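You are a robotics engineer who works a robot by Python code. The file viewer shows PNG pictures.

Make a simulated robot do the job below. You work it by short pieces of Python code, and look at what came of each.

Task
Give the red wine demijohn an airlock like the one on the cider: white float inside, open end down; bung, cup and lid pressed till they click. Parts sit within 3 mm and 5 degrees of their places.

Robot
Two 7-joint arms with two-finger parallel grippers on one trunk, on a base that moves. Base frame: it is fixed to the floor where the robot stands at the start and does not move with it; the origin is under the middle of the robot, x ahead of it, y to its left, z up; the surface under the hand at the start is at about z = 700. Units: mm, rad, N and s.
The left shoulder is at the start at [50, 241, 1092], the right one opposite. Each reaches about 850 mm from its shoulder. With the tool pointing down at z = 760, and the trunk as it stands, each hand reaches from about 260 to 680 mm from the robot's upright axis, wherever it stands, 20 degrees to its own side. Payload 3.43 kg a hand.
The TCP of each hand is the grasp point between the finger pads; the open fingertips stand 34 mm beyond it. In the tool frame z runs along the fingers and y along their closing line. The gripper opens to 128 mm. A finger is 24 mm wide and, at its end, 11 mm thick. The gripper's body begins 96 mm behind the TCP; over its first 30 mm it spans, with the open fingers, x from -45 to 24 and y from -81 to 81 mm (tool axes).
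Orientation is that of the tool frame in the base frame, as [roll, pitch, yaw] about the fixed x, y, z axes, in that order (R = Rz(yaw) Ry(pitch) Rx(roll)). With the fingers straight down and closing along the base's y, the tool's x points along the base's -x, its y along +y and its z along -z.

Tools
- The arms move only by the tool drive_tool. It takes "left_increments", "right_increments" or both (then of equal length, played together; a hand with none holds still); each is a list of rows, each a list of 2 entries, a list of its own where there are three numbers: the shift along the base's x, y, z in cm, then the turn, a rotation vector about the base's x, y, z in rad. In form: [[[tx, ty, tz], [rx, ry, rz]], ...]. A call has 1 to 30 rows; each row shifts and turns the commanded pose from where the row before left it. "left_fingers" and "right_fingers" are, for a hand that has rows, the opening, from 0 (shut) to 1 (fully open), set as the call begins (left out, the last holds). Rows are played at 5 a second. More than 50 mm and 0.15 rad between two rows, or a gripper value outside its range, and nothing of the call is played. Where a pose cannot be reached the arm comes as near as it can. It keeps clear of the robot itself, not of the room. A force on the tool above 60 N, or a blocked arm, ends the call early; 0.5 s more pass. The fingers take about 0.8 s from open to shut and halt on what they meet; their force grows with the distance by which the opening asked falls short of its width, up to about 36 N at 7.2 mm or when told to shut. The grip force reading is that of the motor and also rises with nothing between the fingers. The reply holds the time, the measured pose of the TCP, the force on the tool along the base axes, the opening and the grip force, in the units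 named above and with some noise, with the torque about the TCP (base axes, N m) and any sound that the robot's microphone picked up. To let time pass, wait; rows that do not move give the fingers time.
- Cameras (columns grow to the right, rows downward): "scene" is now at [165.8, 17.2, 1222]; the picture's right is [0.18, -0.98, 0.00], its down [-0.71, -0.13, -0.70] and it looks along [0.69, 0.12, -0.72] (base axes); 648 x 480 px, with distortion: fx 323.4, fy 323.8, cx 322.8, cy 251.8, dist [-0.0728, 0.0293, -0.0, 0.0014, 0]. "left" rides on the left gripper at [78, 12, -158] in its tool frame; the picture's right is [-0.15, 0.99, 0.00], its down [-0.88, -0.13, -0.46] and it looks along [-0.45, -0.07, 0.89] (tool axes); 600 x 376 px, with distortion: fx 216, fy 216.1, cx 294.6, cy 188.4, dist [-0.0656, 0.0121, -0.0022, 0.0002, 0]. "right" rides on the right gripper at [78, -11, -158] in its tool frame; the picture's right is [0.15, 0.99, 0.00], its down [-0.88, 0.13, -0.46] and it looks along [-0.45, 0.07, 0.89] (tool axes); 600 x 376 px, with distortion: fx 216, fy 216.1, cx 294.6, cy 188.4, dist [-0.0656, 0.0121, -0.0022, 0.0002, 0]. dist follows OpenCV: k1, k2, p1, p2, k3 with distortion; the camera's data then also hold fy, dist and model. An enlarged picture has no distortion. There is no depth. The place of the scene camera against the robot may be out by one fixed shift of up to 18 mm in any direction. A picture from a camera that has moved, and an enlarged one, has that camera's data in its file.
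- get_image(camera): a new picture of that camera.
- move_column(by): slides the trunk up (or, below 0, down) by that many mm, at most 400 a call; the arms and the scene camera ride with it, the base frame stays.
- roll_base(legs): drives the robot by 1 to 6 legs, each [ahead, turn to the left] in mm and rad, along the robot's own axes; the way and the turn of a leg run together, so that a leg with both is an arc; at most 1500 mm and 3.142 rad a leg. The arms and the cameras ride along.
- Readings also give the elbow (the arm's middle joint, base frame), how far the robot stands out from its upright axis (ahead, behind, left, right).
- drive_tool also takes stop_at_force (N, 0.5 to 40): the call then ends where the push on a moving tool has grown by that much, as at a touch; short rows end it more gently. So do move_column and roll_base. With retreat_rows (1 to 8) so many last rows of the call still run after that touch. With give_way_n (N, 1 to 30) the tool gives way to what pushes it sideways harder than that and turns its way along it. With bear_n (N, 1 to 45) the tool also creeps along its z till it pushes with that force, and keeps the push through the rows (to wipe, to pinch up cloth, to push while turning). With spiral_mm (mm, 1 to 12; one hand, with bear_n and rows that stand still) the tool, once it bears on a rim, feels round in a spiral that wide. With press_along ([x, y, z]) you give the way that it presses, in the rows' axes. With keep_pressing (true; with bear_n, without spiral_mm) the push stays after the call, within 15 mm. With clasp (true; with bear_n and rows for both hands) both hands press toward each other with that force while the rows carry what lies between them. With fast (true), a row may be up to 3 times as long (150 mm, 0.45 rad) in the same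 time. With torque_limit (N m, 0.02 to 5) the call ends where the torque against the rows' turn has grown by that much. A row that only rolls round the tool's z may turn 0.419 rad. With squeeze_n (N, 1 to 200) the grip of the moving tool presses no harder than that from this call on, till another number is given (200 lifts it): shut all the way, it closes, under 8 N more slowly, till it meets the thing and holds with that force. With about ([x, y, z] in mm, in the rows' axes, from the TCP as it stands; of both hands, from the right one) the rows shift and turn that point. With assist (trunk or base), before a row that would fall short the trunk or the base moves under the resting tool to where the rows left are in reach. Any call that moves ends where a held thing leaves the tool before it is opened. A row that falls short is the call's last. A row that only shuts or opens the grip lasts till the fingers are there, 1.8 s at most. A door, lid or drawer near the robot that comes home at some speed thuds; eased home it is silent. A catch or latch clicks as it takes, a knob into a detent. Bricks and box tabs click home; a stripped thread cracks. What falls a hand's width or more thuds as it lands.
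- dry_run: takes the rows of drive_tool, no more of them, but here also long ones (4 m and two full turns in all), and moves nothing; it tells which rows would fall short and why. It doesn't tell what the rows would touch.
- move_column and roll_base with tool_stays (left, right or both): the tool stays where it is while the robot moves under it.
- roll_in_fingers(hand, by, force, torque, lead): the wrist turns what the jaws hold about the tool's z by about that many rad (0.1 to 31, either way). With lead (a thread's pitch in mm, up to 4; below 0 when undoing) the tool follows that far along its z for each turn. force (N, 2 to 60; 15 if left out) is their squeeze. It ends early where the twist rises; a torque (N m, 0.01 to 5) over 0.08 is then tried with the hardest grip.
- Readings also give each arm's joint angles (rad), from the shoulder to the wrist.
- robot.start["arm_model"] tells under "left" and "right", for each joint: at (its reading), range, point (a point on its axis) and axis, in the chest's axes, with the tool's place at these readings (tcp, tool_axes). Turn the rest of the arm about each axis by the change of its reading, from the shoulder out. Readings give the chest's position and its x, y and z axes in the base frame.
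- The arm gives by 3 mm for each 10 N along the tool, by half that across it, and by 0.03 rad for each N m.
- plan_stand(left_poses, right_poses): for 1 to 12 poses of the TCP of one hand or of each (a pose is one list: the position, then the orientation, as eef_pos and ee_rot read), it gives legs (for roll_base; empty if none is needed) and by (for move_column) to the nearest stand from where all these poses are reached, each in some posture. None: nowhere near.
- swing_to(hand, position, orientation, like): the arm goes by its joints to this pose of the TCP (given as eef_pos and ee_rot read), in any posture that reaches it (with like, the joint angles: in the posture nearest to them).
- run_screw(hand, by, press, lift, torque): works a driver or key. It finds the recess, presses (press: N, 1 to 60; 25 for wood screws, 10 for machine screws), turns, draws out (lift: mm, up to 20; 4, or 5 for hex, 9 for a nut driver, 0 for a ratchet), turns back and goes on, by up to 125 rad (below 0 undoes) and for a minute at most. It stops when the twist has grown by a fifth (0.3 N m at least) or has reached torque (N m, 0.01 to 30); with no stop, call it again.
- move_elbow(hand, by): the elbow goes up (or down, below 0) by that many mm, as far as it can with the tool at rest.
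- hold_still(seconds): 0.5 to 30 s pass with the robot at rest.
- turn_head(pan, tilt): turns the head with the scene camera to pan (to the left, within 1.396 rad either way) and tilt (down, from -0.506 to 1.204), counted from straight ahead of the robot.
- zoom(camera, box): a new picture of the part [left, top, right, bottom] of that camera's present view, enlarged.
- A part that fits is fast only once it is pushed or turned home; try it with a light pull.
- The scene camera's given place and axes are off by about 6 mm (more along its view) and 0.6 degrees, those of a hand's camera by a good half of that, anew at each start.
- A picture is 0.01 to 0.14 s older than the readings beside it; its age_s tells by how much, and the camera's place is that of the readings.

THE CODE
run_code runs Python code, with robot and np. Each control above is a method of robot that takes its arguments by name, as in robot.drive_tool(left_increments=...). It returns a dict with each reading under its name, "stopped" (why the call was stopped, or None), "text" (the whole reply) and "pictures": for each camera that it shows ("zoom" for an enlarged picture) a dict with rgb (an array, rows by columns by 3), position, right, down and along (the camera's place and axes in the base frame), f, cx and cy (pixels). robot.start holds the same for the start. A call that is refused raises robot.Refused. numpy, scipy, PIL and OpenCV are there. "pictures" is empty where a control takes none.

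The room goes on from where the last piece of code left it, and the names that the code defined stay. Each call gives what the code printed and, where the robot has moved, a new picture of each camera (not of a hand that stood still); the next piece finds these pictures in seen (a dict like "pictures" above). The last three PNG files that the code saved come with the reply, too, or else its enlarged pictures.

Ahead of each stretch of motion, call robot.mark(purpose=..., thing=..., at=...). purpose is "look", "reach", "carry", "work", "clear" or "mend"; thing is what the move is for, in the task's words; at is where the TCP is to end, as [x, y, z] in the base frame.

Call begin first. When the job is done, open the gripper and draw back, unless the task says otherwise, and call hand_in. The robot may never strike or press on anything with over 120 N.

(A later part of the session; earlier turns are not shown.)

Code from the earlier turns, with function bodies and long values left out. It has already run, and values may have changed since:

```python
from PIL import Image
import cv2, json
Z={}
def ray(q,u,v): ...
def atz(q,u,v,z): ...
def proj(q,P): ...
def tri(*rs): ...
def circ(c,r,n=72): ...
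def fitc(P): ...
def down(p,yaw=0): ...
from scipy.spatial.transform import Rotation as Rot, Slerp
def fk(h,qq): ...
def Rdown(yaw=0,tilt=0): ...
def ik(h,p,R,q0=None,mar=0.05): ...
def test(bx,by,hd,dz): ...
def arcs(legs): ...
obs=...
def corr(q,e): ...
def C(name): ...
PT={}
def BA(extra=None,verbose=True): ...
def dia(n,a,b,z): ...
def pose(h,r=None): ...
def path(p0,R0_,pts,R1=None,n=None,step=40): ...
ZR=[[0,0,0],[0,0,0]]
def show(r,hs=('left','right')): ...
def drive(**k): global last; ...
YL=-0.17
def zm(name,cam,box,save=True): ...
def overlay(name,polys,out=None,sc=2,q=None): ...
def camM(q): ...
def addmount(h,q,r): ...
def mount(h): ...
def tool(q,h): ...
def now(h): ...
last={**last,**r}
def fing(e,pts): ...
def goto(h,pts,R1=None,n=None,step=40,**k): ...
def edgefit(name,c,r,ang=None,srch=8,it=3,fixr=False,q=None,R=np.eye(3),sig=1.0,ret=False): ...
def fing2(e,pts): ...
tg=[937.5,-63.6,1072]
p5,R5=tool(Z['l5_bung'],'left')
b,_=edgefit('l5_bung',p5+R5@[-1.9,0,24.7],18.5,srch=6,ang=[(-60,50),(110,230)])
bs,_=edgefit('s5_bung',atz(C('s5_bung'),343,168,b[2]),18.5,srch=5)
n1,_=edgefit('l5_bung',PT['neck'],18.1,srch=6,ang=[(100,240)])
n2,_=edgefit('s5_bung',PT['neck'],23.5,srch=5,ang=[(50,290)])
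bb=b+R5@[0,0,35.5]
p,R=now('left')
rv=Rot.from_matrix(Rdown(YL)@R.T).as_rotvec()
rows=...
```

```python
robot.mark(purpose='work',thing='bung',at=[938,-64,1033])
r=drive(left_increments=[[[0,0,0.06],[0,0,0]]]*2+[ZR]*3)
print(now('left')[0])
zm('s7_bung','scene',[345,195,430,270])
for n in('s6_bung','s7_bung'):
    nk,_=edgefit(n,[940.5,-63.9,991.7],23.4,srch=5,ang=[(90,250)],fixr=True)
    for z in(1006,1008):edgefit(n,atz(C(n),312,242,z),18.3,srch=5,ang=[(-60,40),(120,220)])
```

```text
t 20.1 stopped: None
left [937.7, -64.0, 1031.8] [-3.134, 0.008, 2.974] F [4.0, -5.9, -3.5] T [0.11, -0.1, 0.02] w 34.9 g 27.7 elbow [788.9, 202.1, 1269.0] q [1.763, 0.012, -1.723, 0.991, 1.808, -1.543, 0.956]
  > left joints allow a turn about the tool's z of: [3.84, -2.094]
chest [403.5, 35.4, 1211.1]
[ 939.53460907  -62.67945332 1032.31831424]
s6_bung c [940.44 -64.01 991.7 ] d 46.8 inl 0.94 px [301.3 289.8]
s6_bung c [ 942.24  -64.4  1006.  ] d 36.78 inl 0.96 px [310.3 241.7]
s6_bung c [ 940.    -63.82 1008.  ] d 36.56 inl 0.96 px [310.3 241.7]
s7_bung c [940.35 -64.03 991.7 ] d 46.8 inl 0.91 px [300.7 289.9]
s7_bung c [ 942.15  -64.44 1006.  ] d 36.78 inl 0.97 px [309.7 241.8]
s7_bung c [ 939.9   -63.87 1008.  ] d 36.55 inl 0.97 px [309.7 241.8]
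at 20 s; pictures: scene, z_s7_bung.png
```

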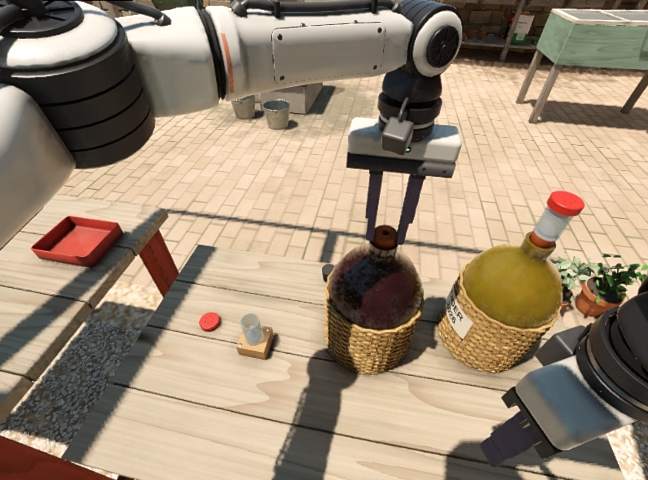

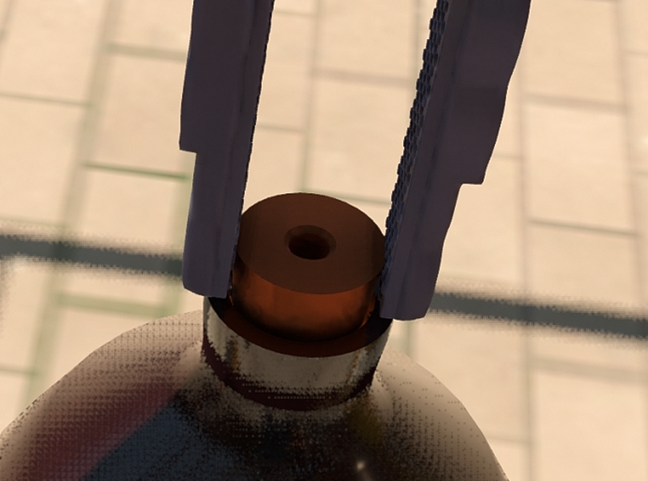

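```python
robot.mark(purpose='clear',thing='bung',at=[938,-64,1032])
r=drive(left_increments=[ZR],left_fingers=0.45)
tg=[911.9,174.4,860]
robot.mark(purpose='reach',thing='cup',at=tg)
r=goto('left',[[937,-58,1062],[925,60,1055],[913,165,950],tg],Rdown(YL),step=42)
zm('l8_cup','left',[245,105,345,195]);zm('s8_bung','scene',[360,210,414,260]);zm('s8_cup','scene',[220,295,290,365])
```

```text
t 21.8 stopped: None
left [937.7, -64.2, 1031.7] [-3.134, 0.007, 2.974] F [-0.7, 0.2, -0.6] T [0.04, -0.01, 0.02] w 58.0 g 0.1 elbow [788.6, 199.4, 1267.4] q [1.761, 0.007, -1.721, 0.983, 1.806, -1.546, 0.953]
  > left joints allow a turn about the tool's z of: [3.84, -2.094]
chest [402.8, 36.0, 1211.1]
t 25.0 stopped: None
left [909.8, 177.9, 861.4] [3.137, -0.003, 2.973] F [-0.2, -0.5, 0.3] T [-0.01, -0.02, 0.03] w 58.0 g 0.0 elbow [762.9, 416.2, 1196.2] q [1.531, 0.733, -1.89, 1.642, 1.515, -1.232, 0.918]
  > left joints allow a turn about the tool's z of: [3.84, -2.094]
chest [401.5, 36.9, 1214.7]
cam-derived [909.8 178.6 861.5] [ 3.1384e+00 -2.5000e-03  2.9740e+00]
at 25 s; pictures: scene, left, z_l8_cup.png, z_s8_bung.png, z_s8_cup.png
```

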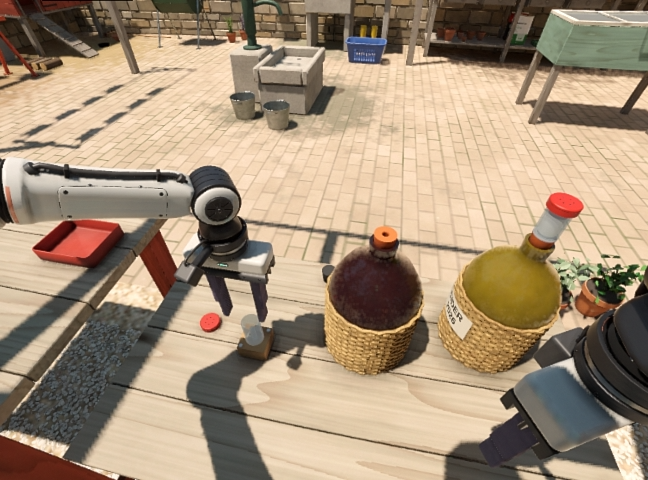

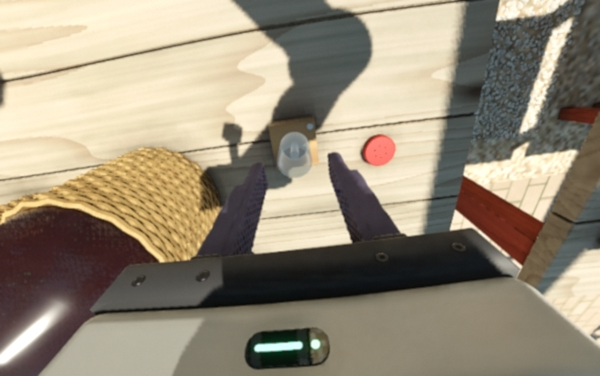

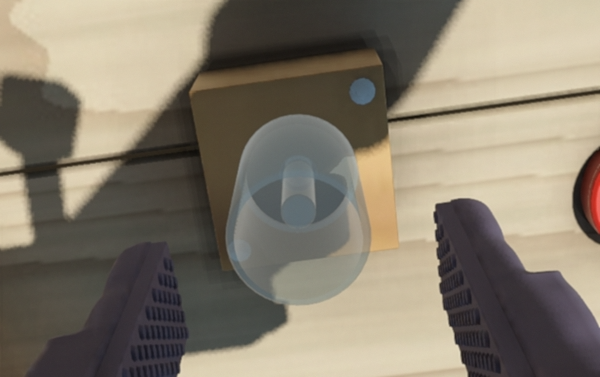

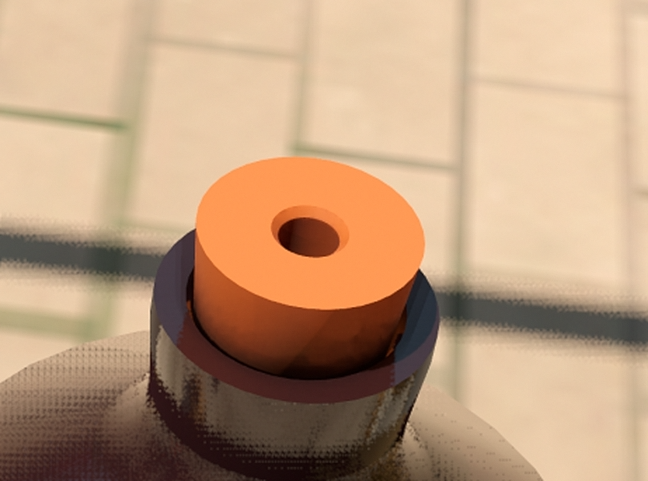

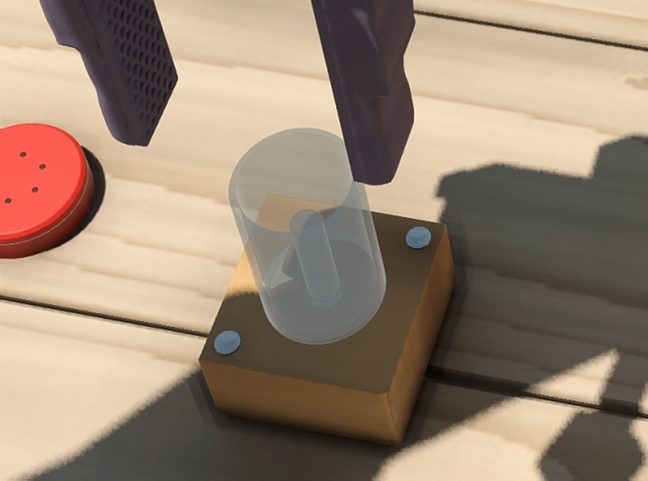

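```python
zm('l8_lid','left',[350,125,410,175],save=False)
c8,_=edgefit('l8_cup',atz(C('l8_cup'),298.5,239,798.3),18.5,srch=5,ang=[(-100,80)])
c8s,_=edgefit('s8_cup',PT['cup'],18.5,srch=6,ang=[(-30,100)],fixr=True)
bs,_=edgefit('s8_bung',atz(C('s8_bung'),310,231,1007.6),18.3,srch=6)
edgefit('s8_bung',bs,6.1,srch=4,ang=[(-80,60)])
ns,_=edgefit('s8_bung',[940.5,-63.9,991.7],23.4,srch=8,ang=[(60,280)])
l8,_=edgefit('l8_lid',PT['lid'],21.5,srch=12)
obs['screw1']+=[('l8_cup',362.5,91),('s8_cup',227.5,342)]
obs['screw2']+=[('s8_cup',418,237.5)]
obs['cup']+=[('l8_cup',*proj(C('l8_cup'),c8)[0])]
BA(fing2)
overlay('l8_cup',[(circ(PT['cup'],18.5),(0,255,0)),(circ(PT['cup']-[0,0,63],18.5),(255,255,0))])
overlay('l8_lid',[(circ(PT['lid'],22.3),(0,255,0))])
p,R=now('left');print('cup in tool',R.T@(PT['cup']-p),R.T@(c8-p))
```

```text
l8_cup c [911.59 175.83 798.3 ] d 37.82 inl 0.98 px [297.8 238.7]
s8_cup c [912.91 174.59 798.32] d 37.0 inl 1.0 px [293.7 181.1]
s8_bung c [ 940.34  -64.09 1007.6 ] d 36.67 inl 0.99 px [309.6 230.8]
s8_bung c [ 940.38  -64.09 1007.6 ] d 12.51 inl 1.0 px [309.6 230.6]
s8_bung c [940.29 -64.05 991.7 ] d 46.79 inl 0.92 px [295.6 302.6]
l8_lid c [964.63 291.33 715.26] d 43.27 inl 0.78 px [301.  203.4]
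scene [-4.4  1.8  1.3] [0.0104 0.007  0.0007] +- [1.6 1.2 1.5]
left [-1.9  0.1  2. ] [-0.0015 -0.0008  0.0017] +- [0.5 0.6 1.7]
right [-4.   2.   2.1] [-0.0006  0.0006  0.001 ] +- [0.5 0.6 1.8]
bung [803.9 229.7 737.5] +- [0.7 0.4 1.6]
lid [965.  290.1 715.2] +- [1.  0.7 1.8]
cup [912.  175.  797.8] +- [0.8 0.4 1.6]
screw1 [894.2 201.9 736.5] +- [0.8 0.4 1.6]
screw2 [930.9 148.5 736.8] +- [0.9 0.5 1.7]
neck [939.4 -63.7 991.1] +- [0.7 0.4 1.6]
float [ 623.5 -176.1  736.3] +- [0.8 0.6 1.8]
ciderlid [ 943.  -320.  1072.5] +- [0.9 0.7 1.8]
chi2 35.4 dof 63
cup in tool [-2.98105631 -3.4546581  63.61531114] [-2.40715714 -2.66895475 63.15602137]
at 25 s; pictures: o_l8_cup.png, o_l8_lid.png
```

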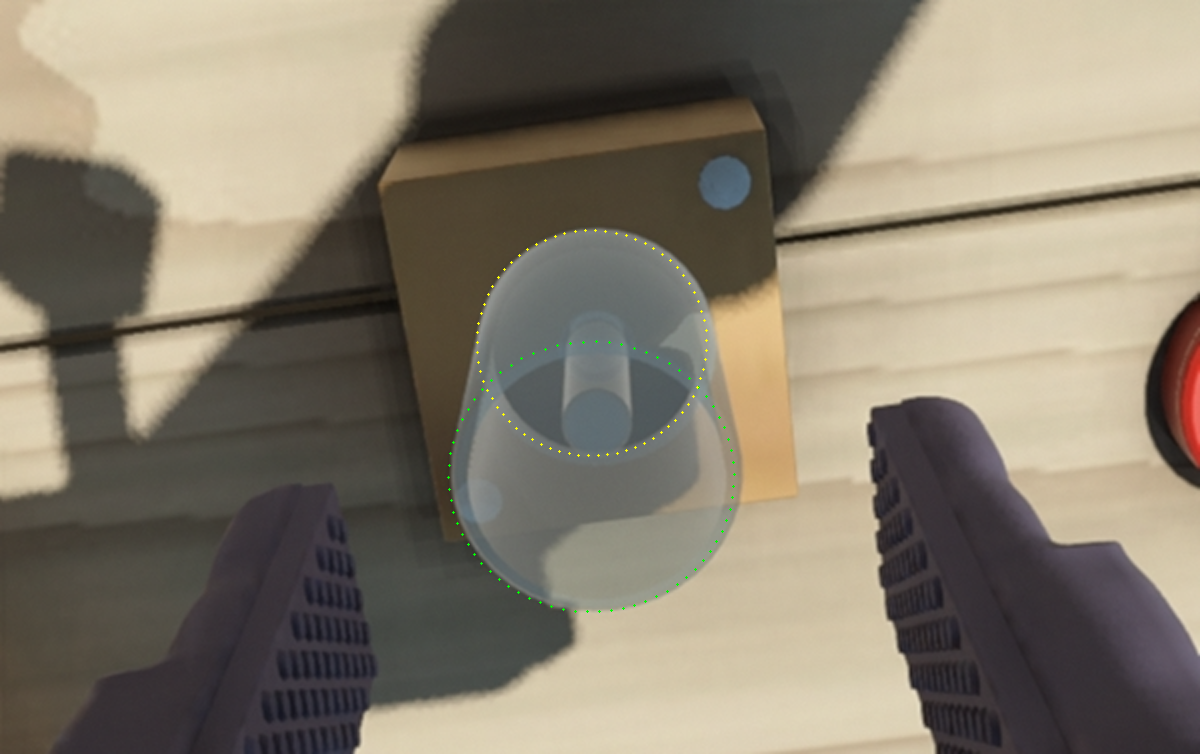

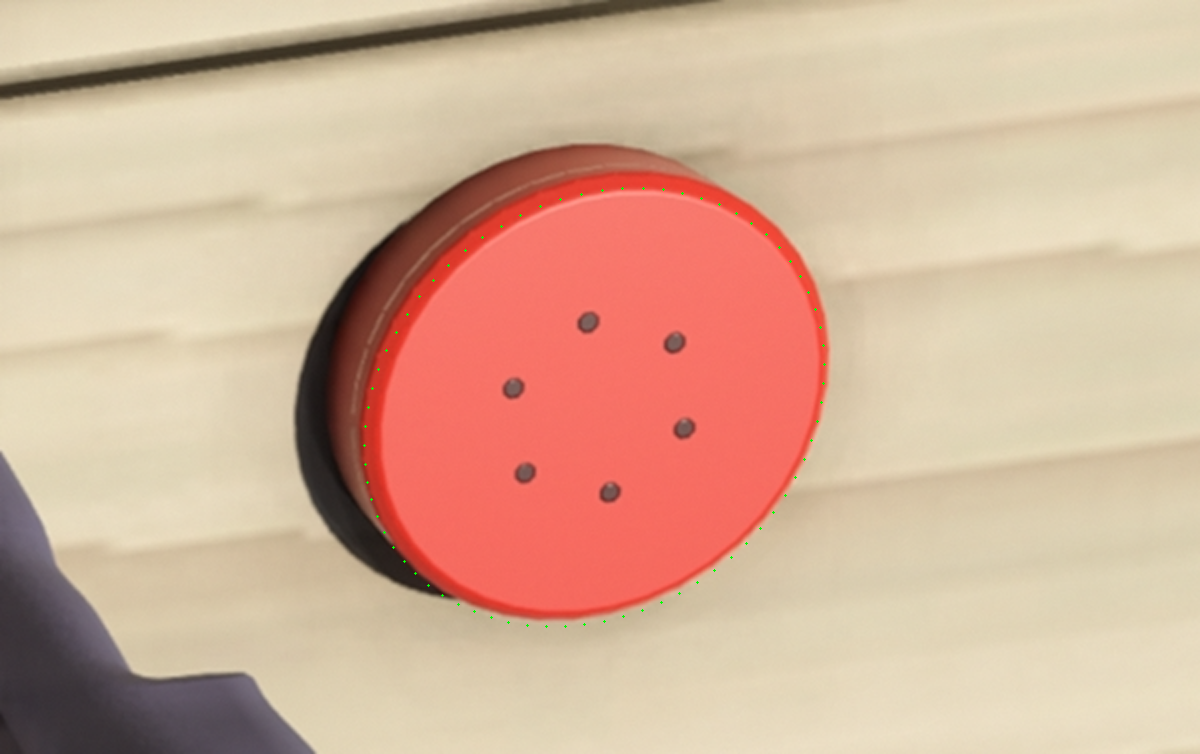

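```python
obs['lid']+=[('l8_lid',np.mean([588,675,684,610,525,513])/2-.25,np.mean([322,342,428,492,473,388])/2-.25)]
tg=[911.8,175.5,804]
robot.mark(purpose='reach',thing='cup',at=tg)
r=goto('left',[tg],Rdown(YL),n=5)
zm('l9_cup','left',[245,130,345,220])
p,R=now('left')
c9,_=edgefit('l9_cup',PT['cup'],18.8,srch=8,ang=[(-100,80)]);print(R.T@(c9-p))
```

```text
t 26.5 stopped: None
left [910.9, 174.3, 804.3] [3.139, -0.003, 2.973] F [0.3, 0.1, 0.0] T [0.0, -0.01, -0.02] w 58.0 g 0.1 elbow [765.0, 399.6, 1170.6] q [1.436, 0.668, -1.932, 1.539, 1.47, -1.129, 0.906]
  > left joints allow a turn about the tool's z of: [3.84, -2.094]
chest [402.2, 35.6, 1213.4]
cam-derived [913.1 174.5 805.3] [ 3.1369e+00 -2.0000e-03  2.9726e+00]
l9_cup c [912.64 175.87 797.84] d 38.06 inl 0.97 px [314.8 212.6]
[0.65655547 1.27240873 7.46574538]
at 26 s; pictures: scene, left, z_l9_cup.png
```

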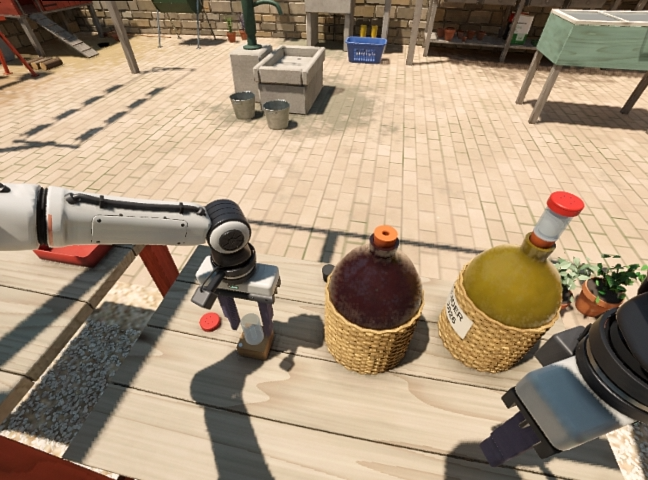

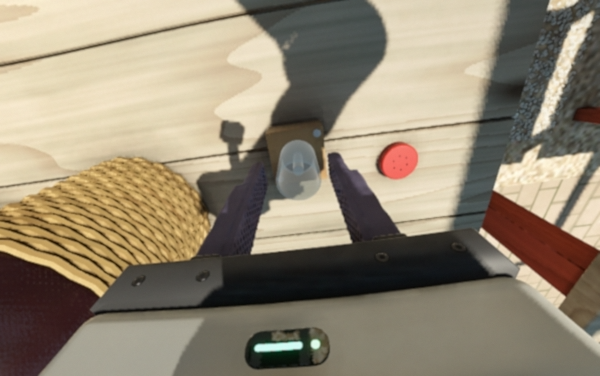

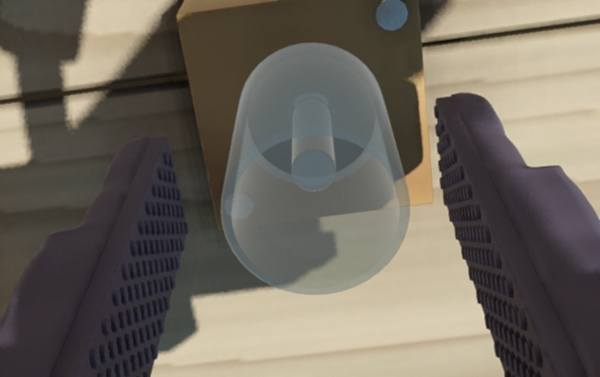

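```python
robot.mark(purpose='reach',thing='cup',at=[912,175,804])
r=drive(left_increments=[[[0.0,0.11,0],[0,0,0]]]+[ZR]*5,left_fingers=0.0,squeeze_n=24)
zm('l10_cup','left',[245,130,345,220])
p,R=now('left');print(p)
c9,_=edgefit('l10_cup',PT['cup'],18.8,srch=8,ang=[(-70,50)]);print(R.T@(c9-p))
```

```text
t 27.9 stopped: None
left [913.1, 174.9, 802.5] [-3.135, 0.0, 2.974] F [0.0, 0.4, 0.9] T [0.01, -0.02, 0.0] w 36.5 g 21.4 elbow [763.3, 403.9, 1169.4] q [1.433, 0.677, -1.929, 1.541, 1.47, -1.121, 0.899]
  > left joints allow a turn about the tool's z of: [3.84, -2.094]
chest [402.3, 35.6, 1213.4]
[912.70781051 175.06196363 803.92052061]
l10_cup c [911.3  174.99 797.84] d 38.0 inl 0.98 px [306.7 213.3]
[ 1.37789306 -0.28209919  6.0839161 ]
at 28 s; pictures: scene, left, z_l10_cup.png
```

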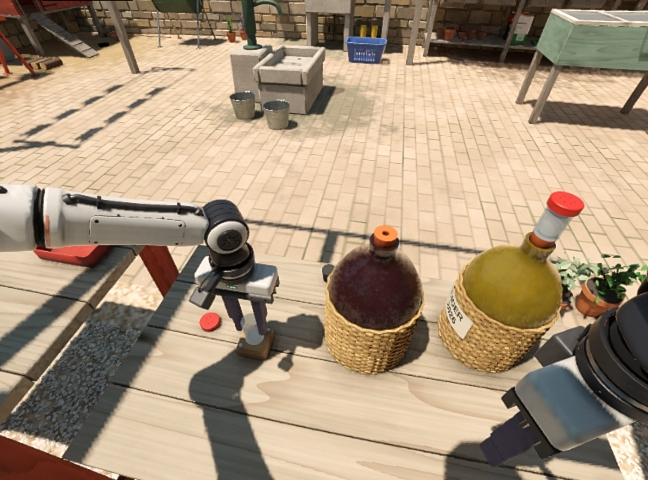

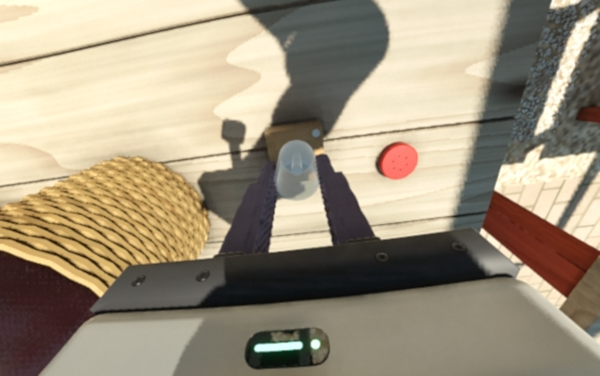

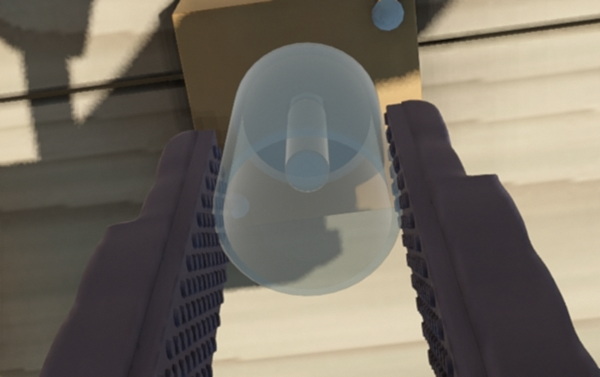

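```python
tg=[941.2,-63.8,1122]
robot.mark(purpose='carry',thing='cup',at=tg)
r=drive(left_increments=[[[0,0,d],[0,0,0]] for d in(.3,.6,.9,1.2,1.5)])
if r['stopped'] is None and np.linalg.norm(r['left_ft_force'])<6:
    p,R=now('left')
    r=goto('left',[p+[0,-1,80],[918,130,1080],[934,10,1142],tg],Rdown(YL),step=42)
zm('l11_cup','left',[245,115,345,215]);zm('s11_cup','scene',[345,165,435,255])
```

```text
t 29.3 stopped: None
left [912.3, 175.1, 847.7] [-3.135, 0.0, 2.974] F [-0.1, -0.1, -0.8] T [-0.02, 0.02, 0.0] w 36.5 g 21.2 elbow [764.3, 413.0, 1189.8] q [1.504, 0.717, -1.888, 1.613, 1.504, -1.208, 0.909]
  > left joints allow a turn about the tool's z of: [3.84, -2.094]
chest [402.2, 35.6, 1213.4]
t 33.0 stopped: None
left [938.5, -64.2, 1122.9] [3.136, 0.0, 2.974] F [0.4, -0.7, 0.0] T [0.02, -0.05, -0.01] w 36.5 g 21.5 elbow [772.9, 178.9, 1306.7] q [1.887, -0.065, -1.637, 0.799, 1.855, -1.731, 0.869]
  > left joints allow a turn about the tool's z of: [3.84, -2.269]
chest [402.2, 37.6, 1212.6]
cam-derived [ 939.3  -64.6 1124.4] [3.1361e+00 1.5000e-03 2.9734e+00]
at 33 s; pictures: scene, left, z_l11_cup.png, z_s11_cup.png
```

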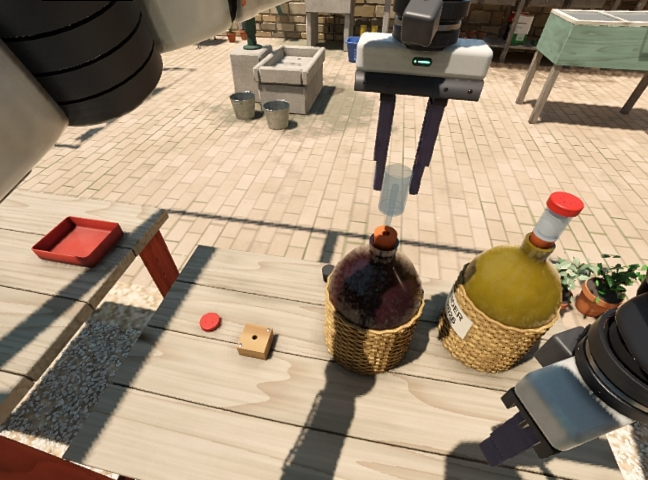

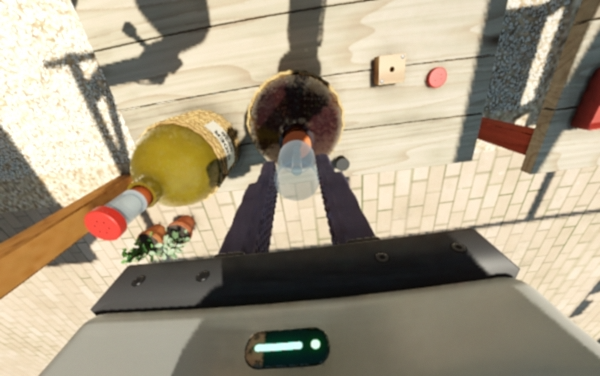

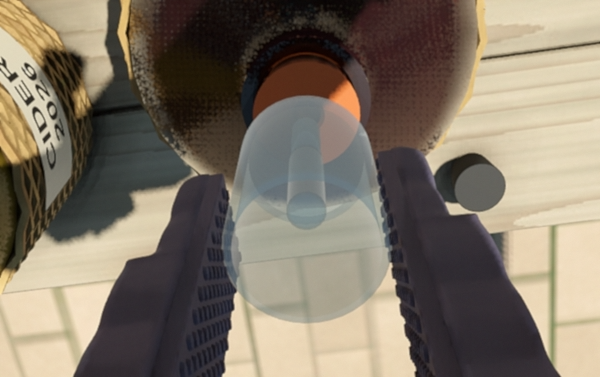

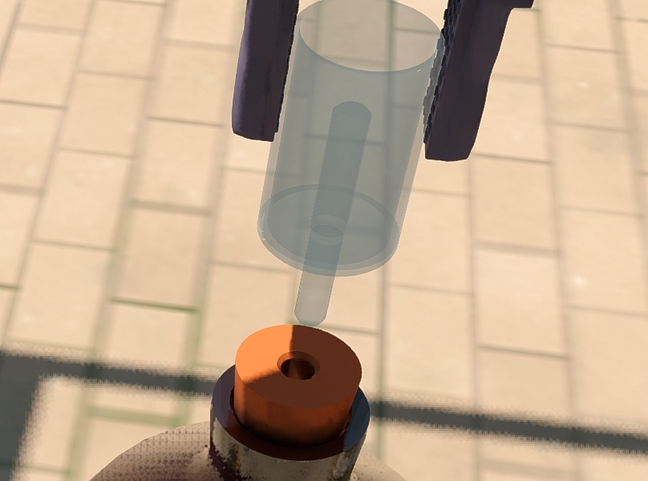

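```python
p,R=now('left')
def px(n,P):return proj(C(n),P)[0]
def both(a,b,c,r,aa,ab,sa=5,sb=6,fixr=True,its=2):
    for i in range(its):
        c1,r1=edgefit(a,c,r,ang=aa,srch=sa,fixr=fixr);c2,r2=edgefit(b,c,r,ang=ab,srch=sb,fixr=fixr)
        c,e=tri(ray(C(a),*px(a,c1)),ray(C(b),*px(b,c2)))
    print('  ->',c.round(2),np.round(e,2));return c
zm('s11b','scene',[362,155,432,225],save=False)
ct=both('l11_cup','s11b',p+R@[1.4,-.3,6],18.9,[(-70,50)],[(0,360)])
cb=both('l11_cup','s11_cup',p+R@[1.4,-.3,69],18.9,[(90,250)],[(90,250)])
bt=both('l11_cup','s11_cup',np.array([940,-64,1007.6]),18.35,[(90,250)],[(-90,70)])
ax=(cb-ct)/np.linalg.norm(cb-ct);print('len',np.linalg.norm(cb-ct),'axis',ax,'tool z',R[:,2])
for n in('l11_cup','s11_cup'):
    overlay(n,[(circ(ct,18.9),(0,255,0)),(circ(cb,18.9),(255,255,0)),(circ(bt,18.35),(0,255,255)),(circ(bt,6.2,24),(0,255,255)),(circ(cb+ax*28,4.5,24),(255,0,0))])
```

```text
l11_cup c [ 937.98  -64.47 1118.36] d 37.8 inl 0.95 px [306.6 249.3]
s11b c [ 936.92  -64.22 1118.36] d 37.8 inl 0.56 px [331.1 114.3]
l11_cup c [ 938.49  -64.61 1117.48] d 37.8 inl 0.95 px [306.7 249.7]
s11b c [ 938.43  -64.69 1117.48] d 37.8 inl 0.58 px [331.5 114.1]
  -> [ 938.49  -64.66 1117.45] [0.04 0.04]
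l11_cup c [ 938.84  -64.36 1055.36] d 37.8 inl 0.89 px [304.9 159.4]
s11_cup c [ 940.99  -64.9  1055.36] d 37.8 inl 0.94 px [327.2 232. ]
l11_cup c [ 938.34  -64.14 1057.56] d 37.8 inl 0.96 px [305.1 160. ]
s11_cup c [ 938.27  -64.22 1057.56] d 37.8 inl 0.96 px [327.3 231.7]
  -> [ 938.34  -64.19 1057.51] [0.05 0.05]
l11_cup c [ 939.21  -63.46 1007.6 ] d 36.7 inl 0.81 px [306. 114.]
s11_cup c [ 940.03  -63.57 1007.6 ] d 36.7 inl 0.98 px [297.7 365.3]
l11_cup c [ 939.05  -63.4  1008.54] d 36.7 inl 0.81 px [306.1 114.3]
s11_cup c [ 938.92  -63.28 1008.54] d 36.7 inl 0.98 px [297.7 365.5]
  -> [ 939.11  -63.38 1008.36] [0.04 0.04]
len 59.947684044679484 axis [-0.0024314   0.00781463 -0.99996651] tool z [ 0.00242822  0.00512771 -0.99998391]
at 33 s; pictures: o_l11_cup.png, o_s11_cup.png
```

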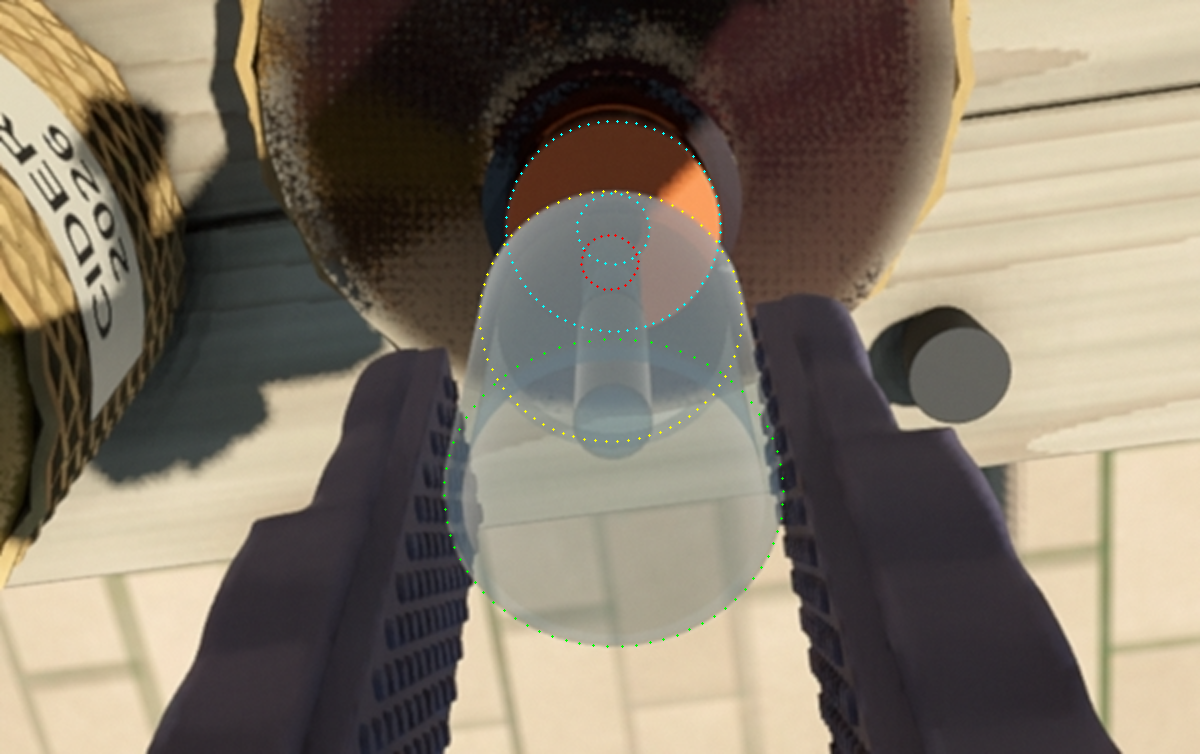

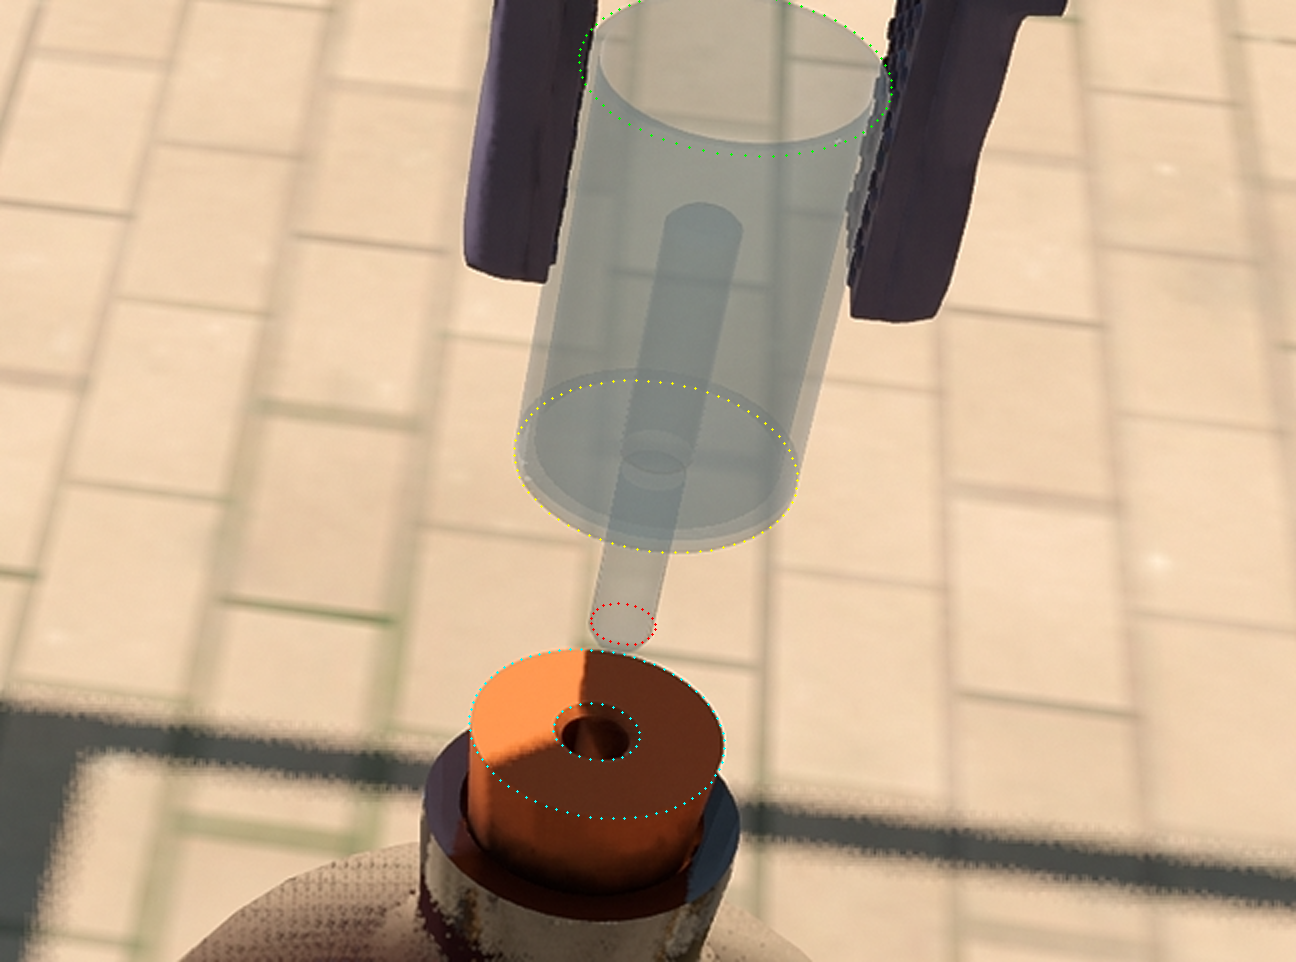

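```python
rows=[[[0.04,0.03,-0.5],[0,0,0]]]*2+[[[0,0,-0.5],[0,0,0]]]*7+[[[0,0,-0.25],[0,0,0]]]*3
robot.mark(purpose='carry',thing='cup',at=[940,-64,1075])
r=drive(left_increments=rows,stop_at_force=7)
print(now('left')[0])
zm('l12_cup','left',[245,115,345,215]);zm('s12_cup','scene',[345,180,435,265])
```

```text
t 36.1 stopped: stopped in row 12 (left hand): the force on the tool changed by as much as was asked; the commanded pose now lies on the row's line, as far along as the tool got
left [940.0, -63.6, 1074.6] [3.136, 0.0, 2.974] F [-0.1, 0.0, 0.6] T [-0.01, 0.04, 0.01] w 36.5 g 21.9 elbow [781.8, 190.3, 1289.9] q [1.819, -0.028, -1.681, 0.895, 1.834, -1.639, 0.911]
  > left joints allow a turn about the tool's z of: [3.84, -2.094]
  > heard: snap, pop
  > stopped in row 12 (left hand): the force on the tool changed by as much as was asked; the commanded pose now lies on the row's line, as far along as the tool got
chest [401.4, 36.0, 1211.3]
[ 941.10675344  -64.011796   1075.62305706]
at 36 s; pictures: scene, left, z_l12_cup.png, z_s12_cup.png
```

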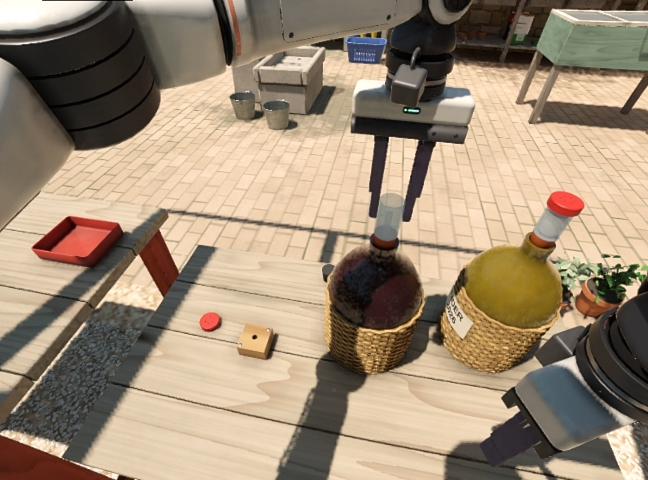

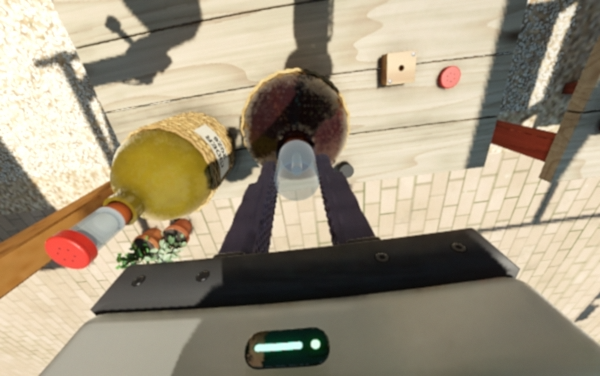

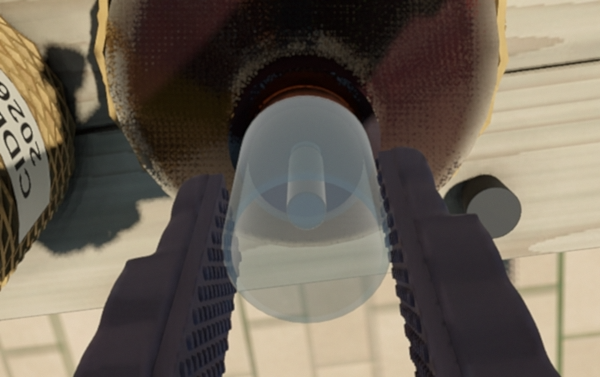

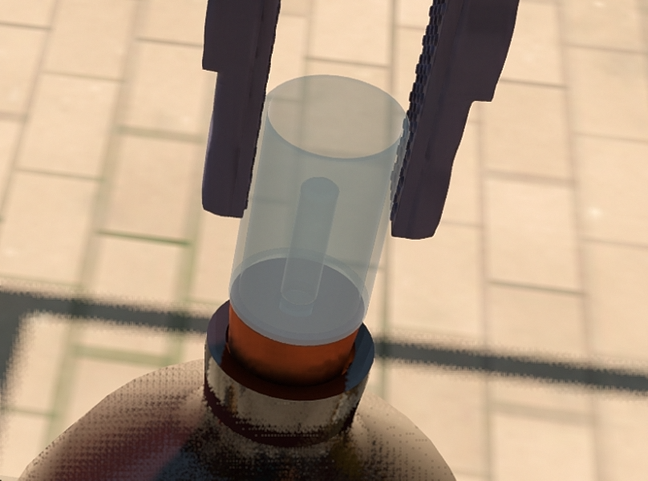

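```python
robot.mark(purpose='work',thing='cup',at=[940,-64,1074])
r=drive(left_increments=[ZR]*7,bear_n=15)
print(now('left')[0])
zm('s13_cup','scene',[345,180,435,265])
```

```text
t 37.6 stopped: None
left [939.8, -63.2, 1074.5] [3.141, 0.002, 2.975] F [0.9, 0.7, 15.3] T [0.02, 0.02, -0.03] w 36.5 g 21.5 elbow [783.2, 190.8, 1282.7] q [1.817, -0.023, -1.677, 0.901, 1.829, -1.635, 0.915]
  > left joints allow a turn about the tool's z of: [3.84, -2.094]
chest [400.7, 37.0, 1212.3]
[ 941.29088199  -63.86614692 1076.39718988]
at 38 s; pictures: scene, z_s13_cup.png
```

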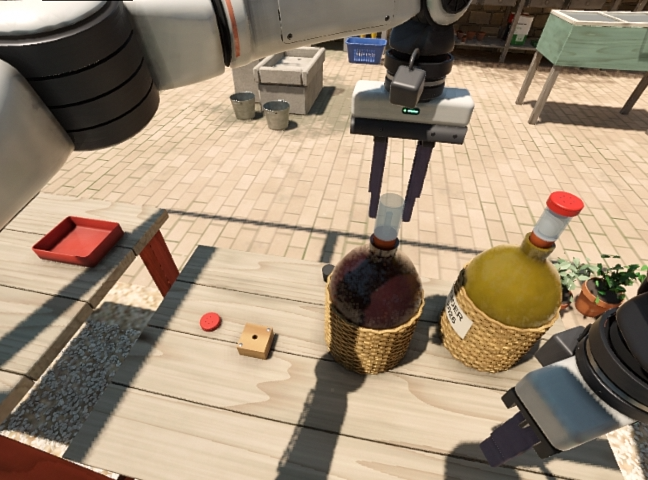

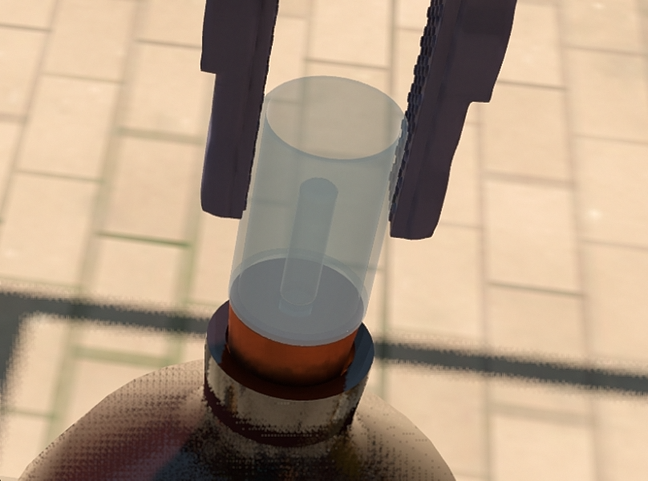

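```python
r=robot.hold_still(seconds=0.5);show(r,['left']);last={**last,**r}
f0=r['left_ft_force'][2]
up=max(0,f0)*0.3+1.3;print('up',up)
robot.mark(purpose='work',thing='cup',at=[940,-64,1076])
n=int(np.ceil(up/0.8))
r=drive(left_increments=[[[0,0,up/n/10],[0,0,0]]]*n+[ZR]*3)
print(now('left')[0])
zm('s14_cup','scene',[345,180,435,265])
```

```text
t 38.1 stopped: None
left [939.8, -63.2, 1074.5] [3.141, 0.002, 2.977] F [1.1, 1.6, 15.1] T [0.02, 0.07, 0.01] w 36.5 g 21.3 elbow [783.2, 190.8, 1282.7] q [1.817, -0.023, -1.677, 0.901, 1.829, -1.635, 0.915]
chest [400.7, 37.0, 1212.3]
up 5.829999999999999
t 40.4 stopped: None
left [939.8, -63.4, 1074.5] [3.14, 0.002, 2.975] F [0.5, 0.3, 5.8] T [-0.05, -0.03, -0.05] w 36.5 g 21.1 elbow [783.2, 190.8, 1282.7] q [1.817, -0.023, -1.674, 0.901, 1.827, -1.639, 0.916]
  > left joints allow a turn about the tool's z of: [3.84, -2.094]
chest [402.0, 37.0, 1212.1]
[ 941.32527382  -64.03973324 1076.38219051]
at 40 s; pictures: scene, z_s14_cup.png
```

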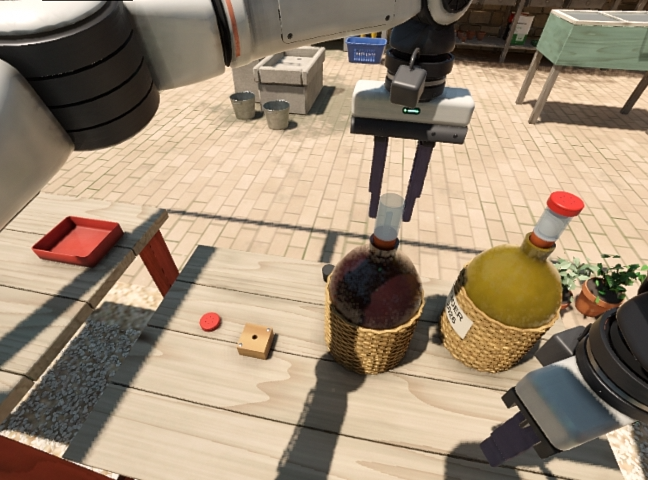

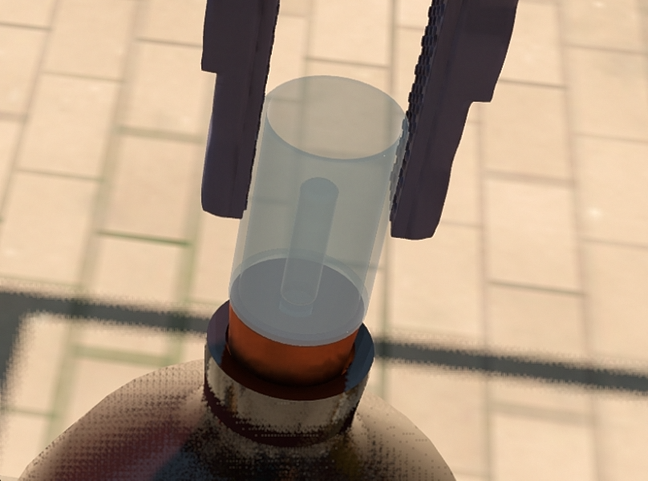

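```python
r=drive(left_increments=[[[0,0,0.09],[0,0,0]]]*6+[ZR]*3)
print(now('left')[0])
zm('s14_cup','scene',[345,180,435,265])
```

```text
t 42.3 stopped: None
left [940.4, -63.5, 1078.5] [-3.141, -0.001, 2.972] F [-0.1, -1.2, -0.8] T [-0.02, -0.01, 0.0] w 36.5 g 20.8 elbow [781.9, 187.2, 1285.3] q [1.82, -0.026, -1.669, 0.894, 1.829, -1.648, 0.911]
  > left joints allow a turn about the tool's z of: [3.84, -2.094]
chest [402.5, 36.8, 1212.1]
[ 941.54290276  -64.45732438 1078.61019386]
at 42 s; pictures: scene, left, z_s14_cup.png
```

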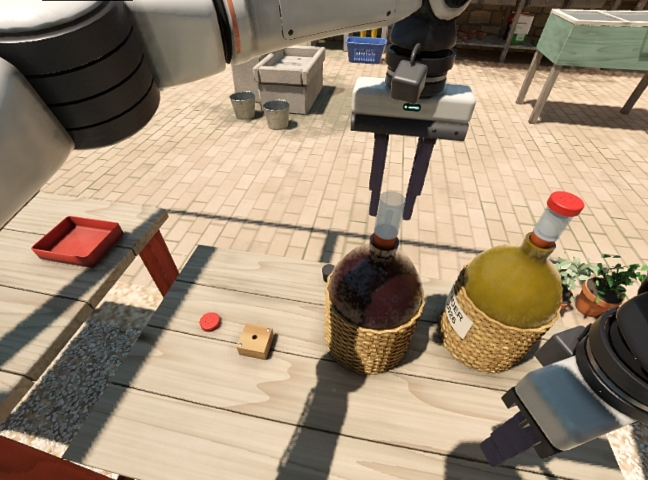

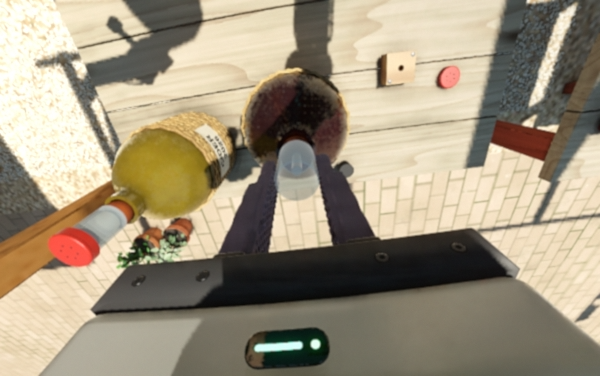

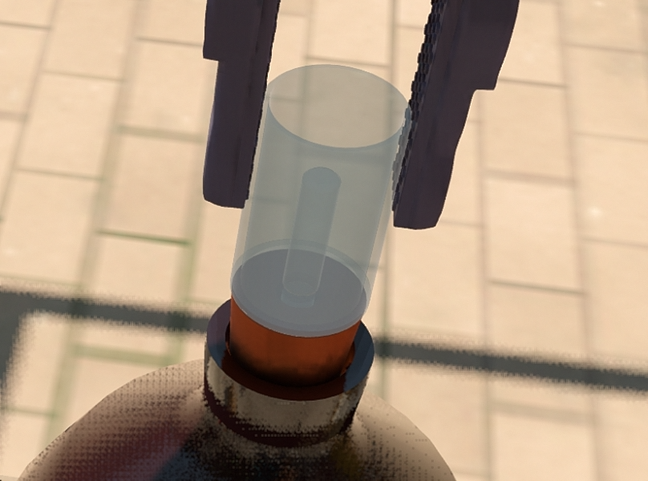

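```python
zm('s15','scene',[365,222,405,256],save=False)
im=Z['s15']['rgb'].astype(float);Image.fromarray(np.clip(255*(im/255)**0.6,0,255).astype(np.uint8)).save('a.png')
A=Z['s13_cup']['rgb'][230:440,180:400];B=Z['s14_cup']['rgb'][230:440,180:400]
im=cv2.resize(np.hstack([A,B]),None,fx=3,fy=3,interpolation=cv2.INTER_CUBIC).astype(float)
Image.fromarray(np.clip(255*(im/255)**0.6,0,255).astype(np.uint8)).save('b.png')
```

```text
at 42 s; pictures: a.png, b.png
```

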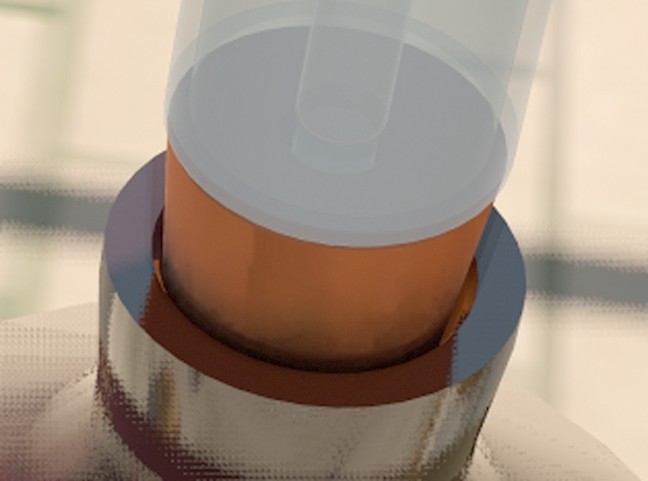

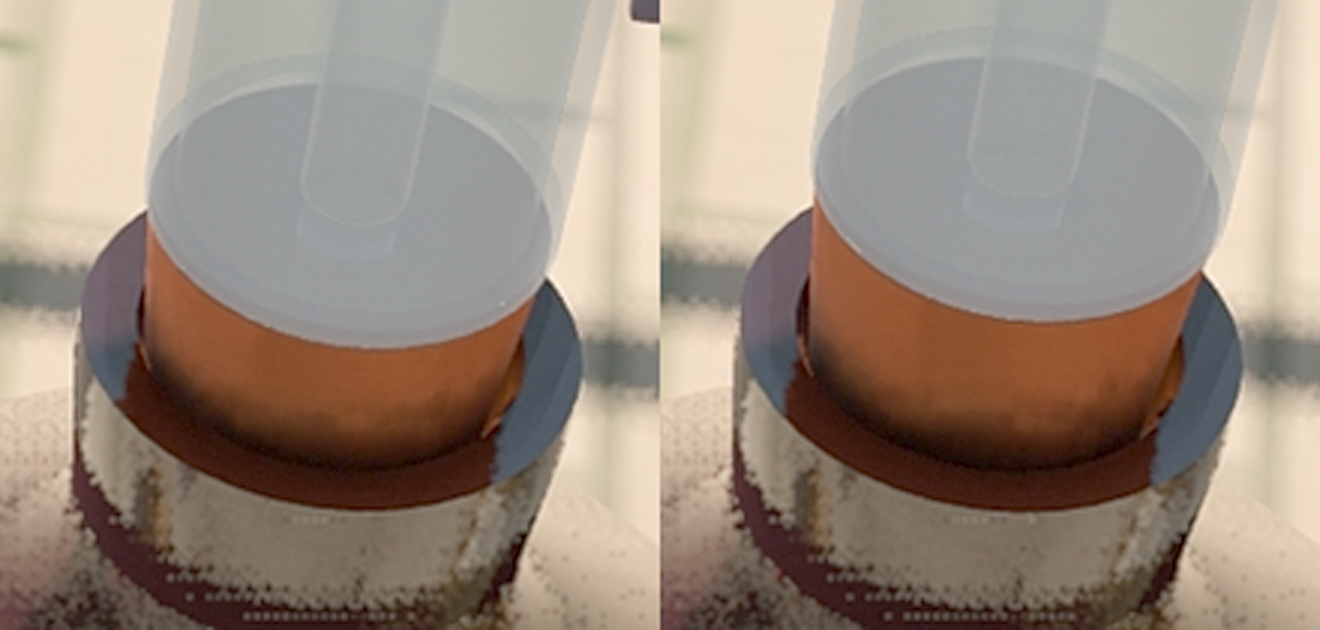

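```python
robot.mark(purpose='mend',thing='bung',at=[940,-64,1074])
r=drive(left_increments=[[[0,0,-0.1],[0,0,0]]]*3+[ZR]*6,bear_n=14)
print(now('left')[0])
zm('s16_cup','scene',[345,180,435,265])
```

```text
t 44.3 stopped: None
left [939.4, -63.6, 1075.2] [3.14, 0.005, 2.975] F [0.9, 0.5, 15.1] T [0.01, 0.0, -0.02] w 36.5 g 20.6 elbow [781.5, 188.8, 1284.0] q [1.812, -0.023, -1.667, 0.902, 1.819, -1.641, 0.916]
  > left joints allow a turn about the tool's z of: [3.84, -2.094]
chest [401.5, 35.8, 1212.0]
[ 941.19765552  -63.43970202 1075.08431635]
at 44 s; pictures: scene, left, z_s16_cup.png
```

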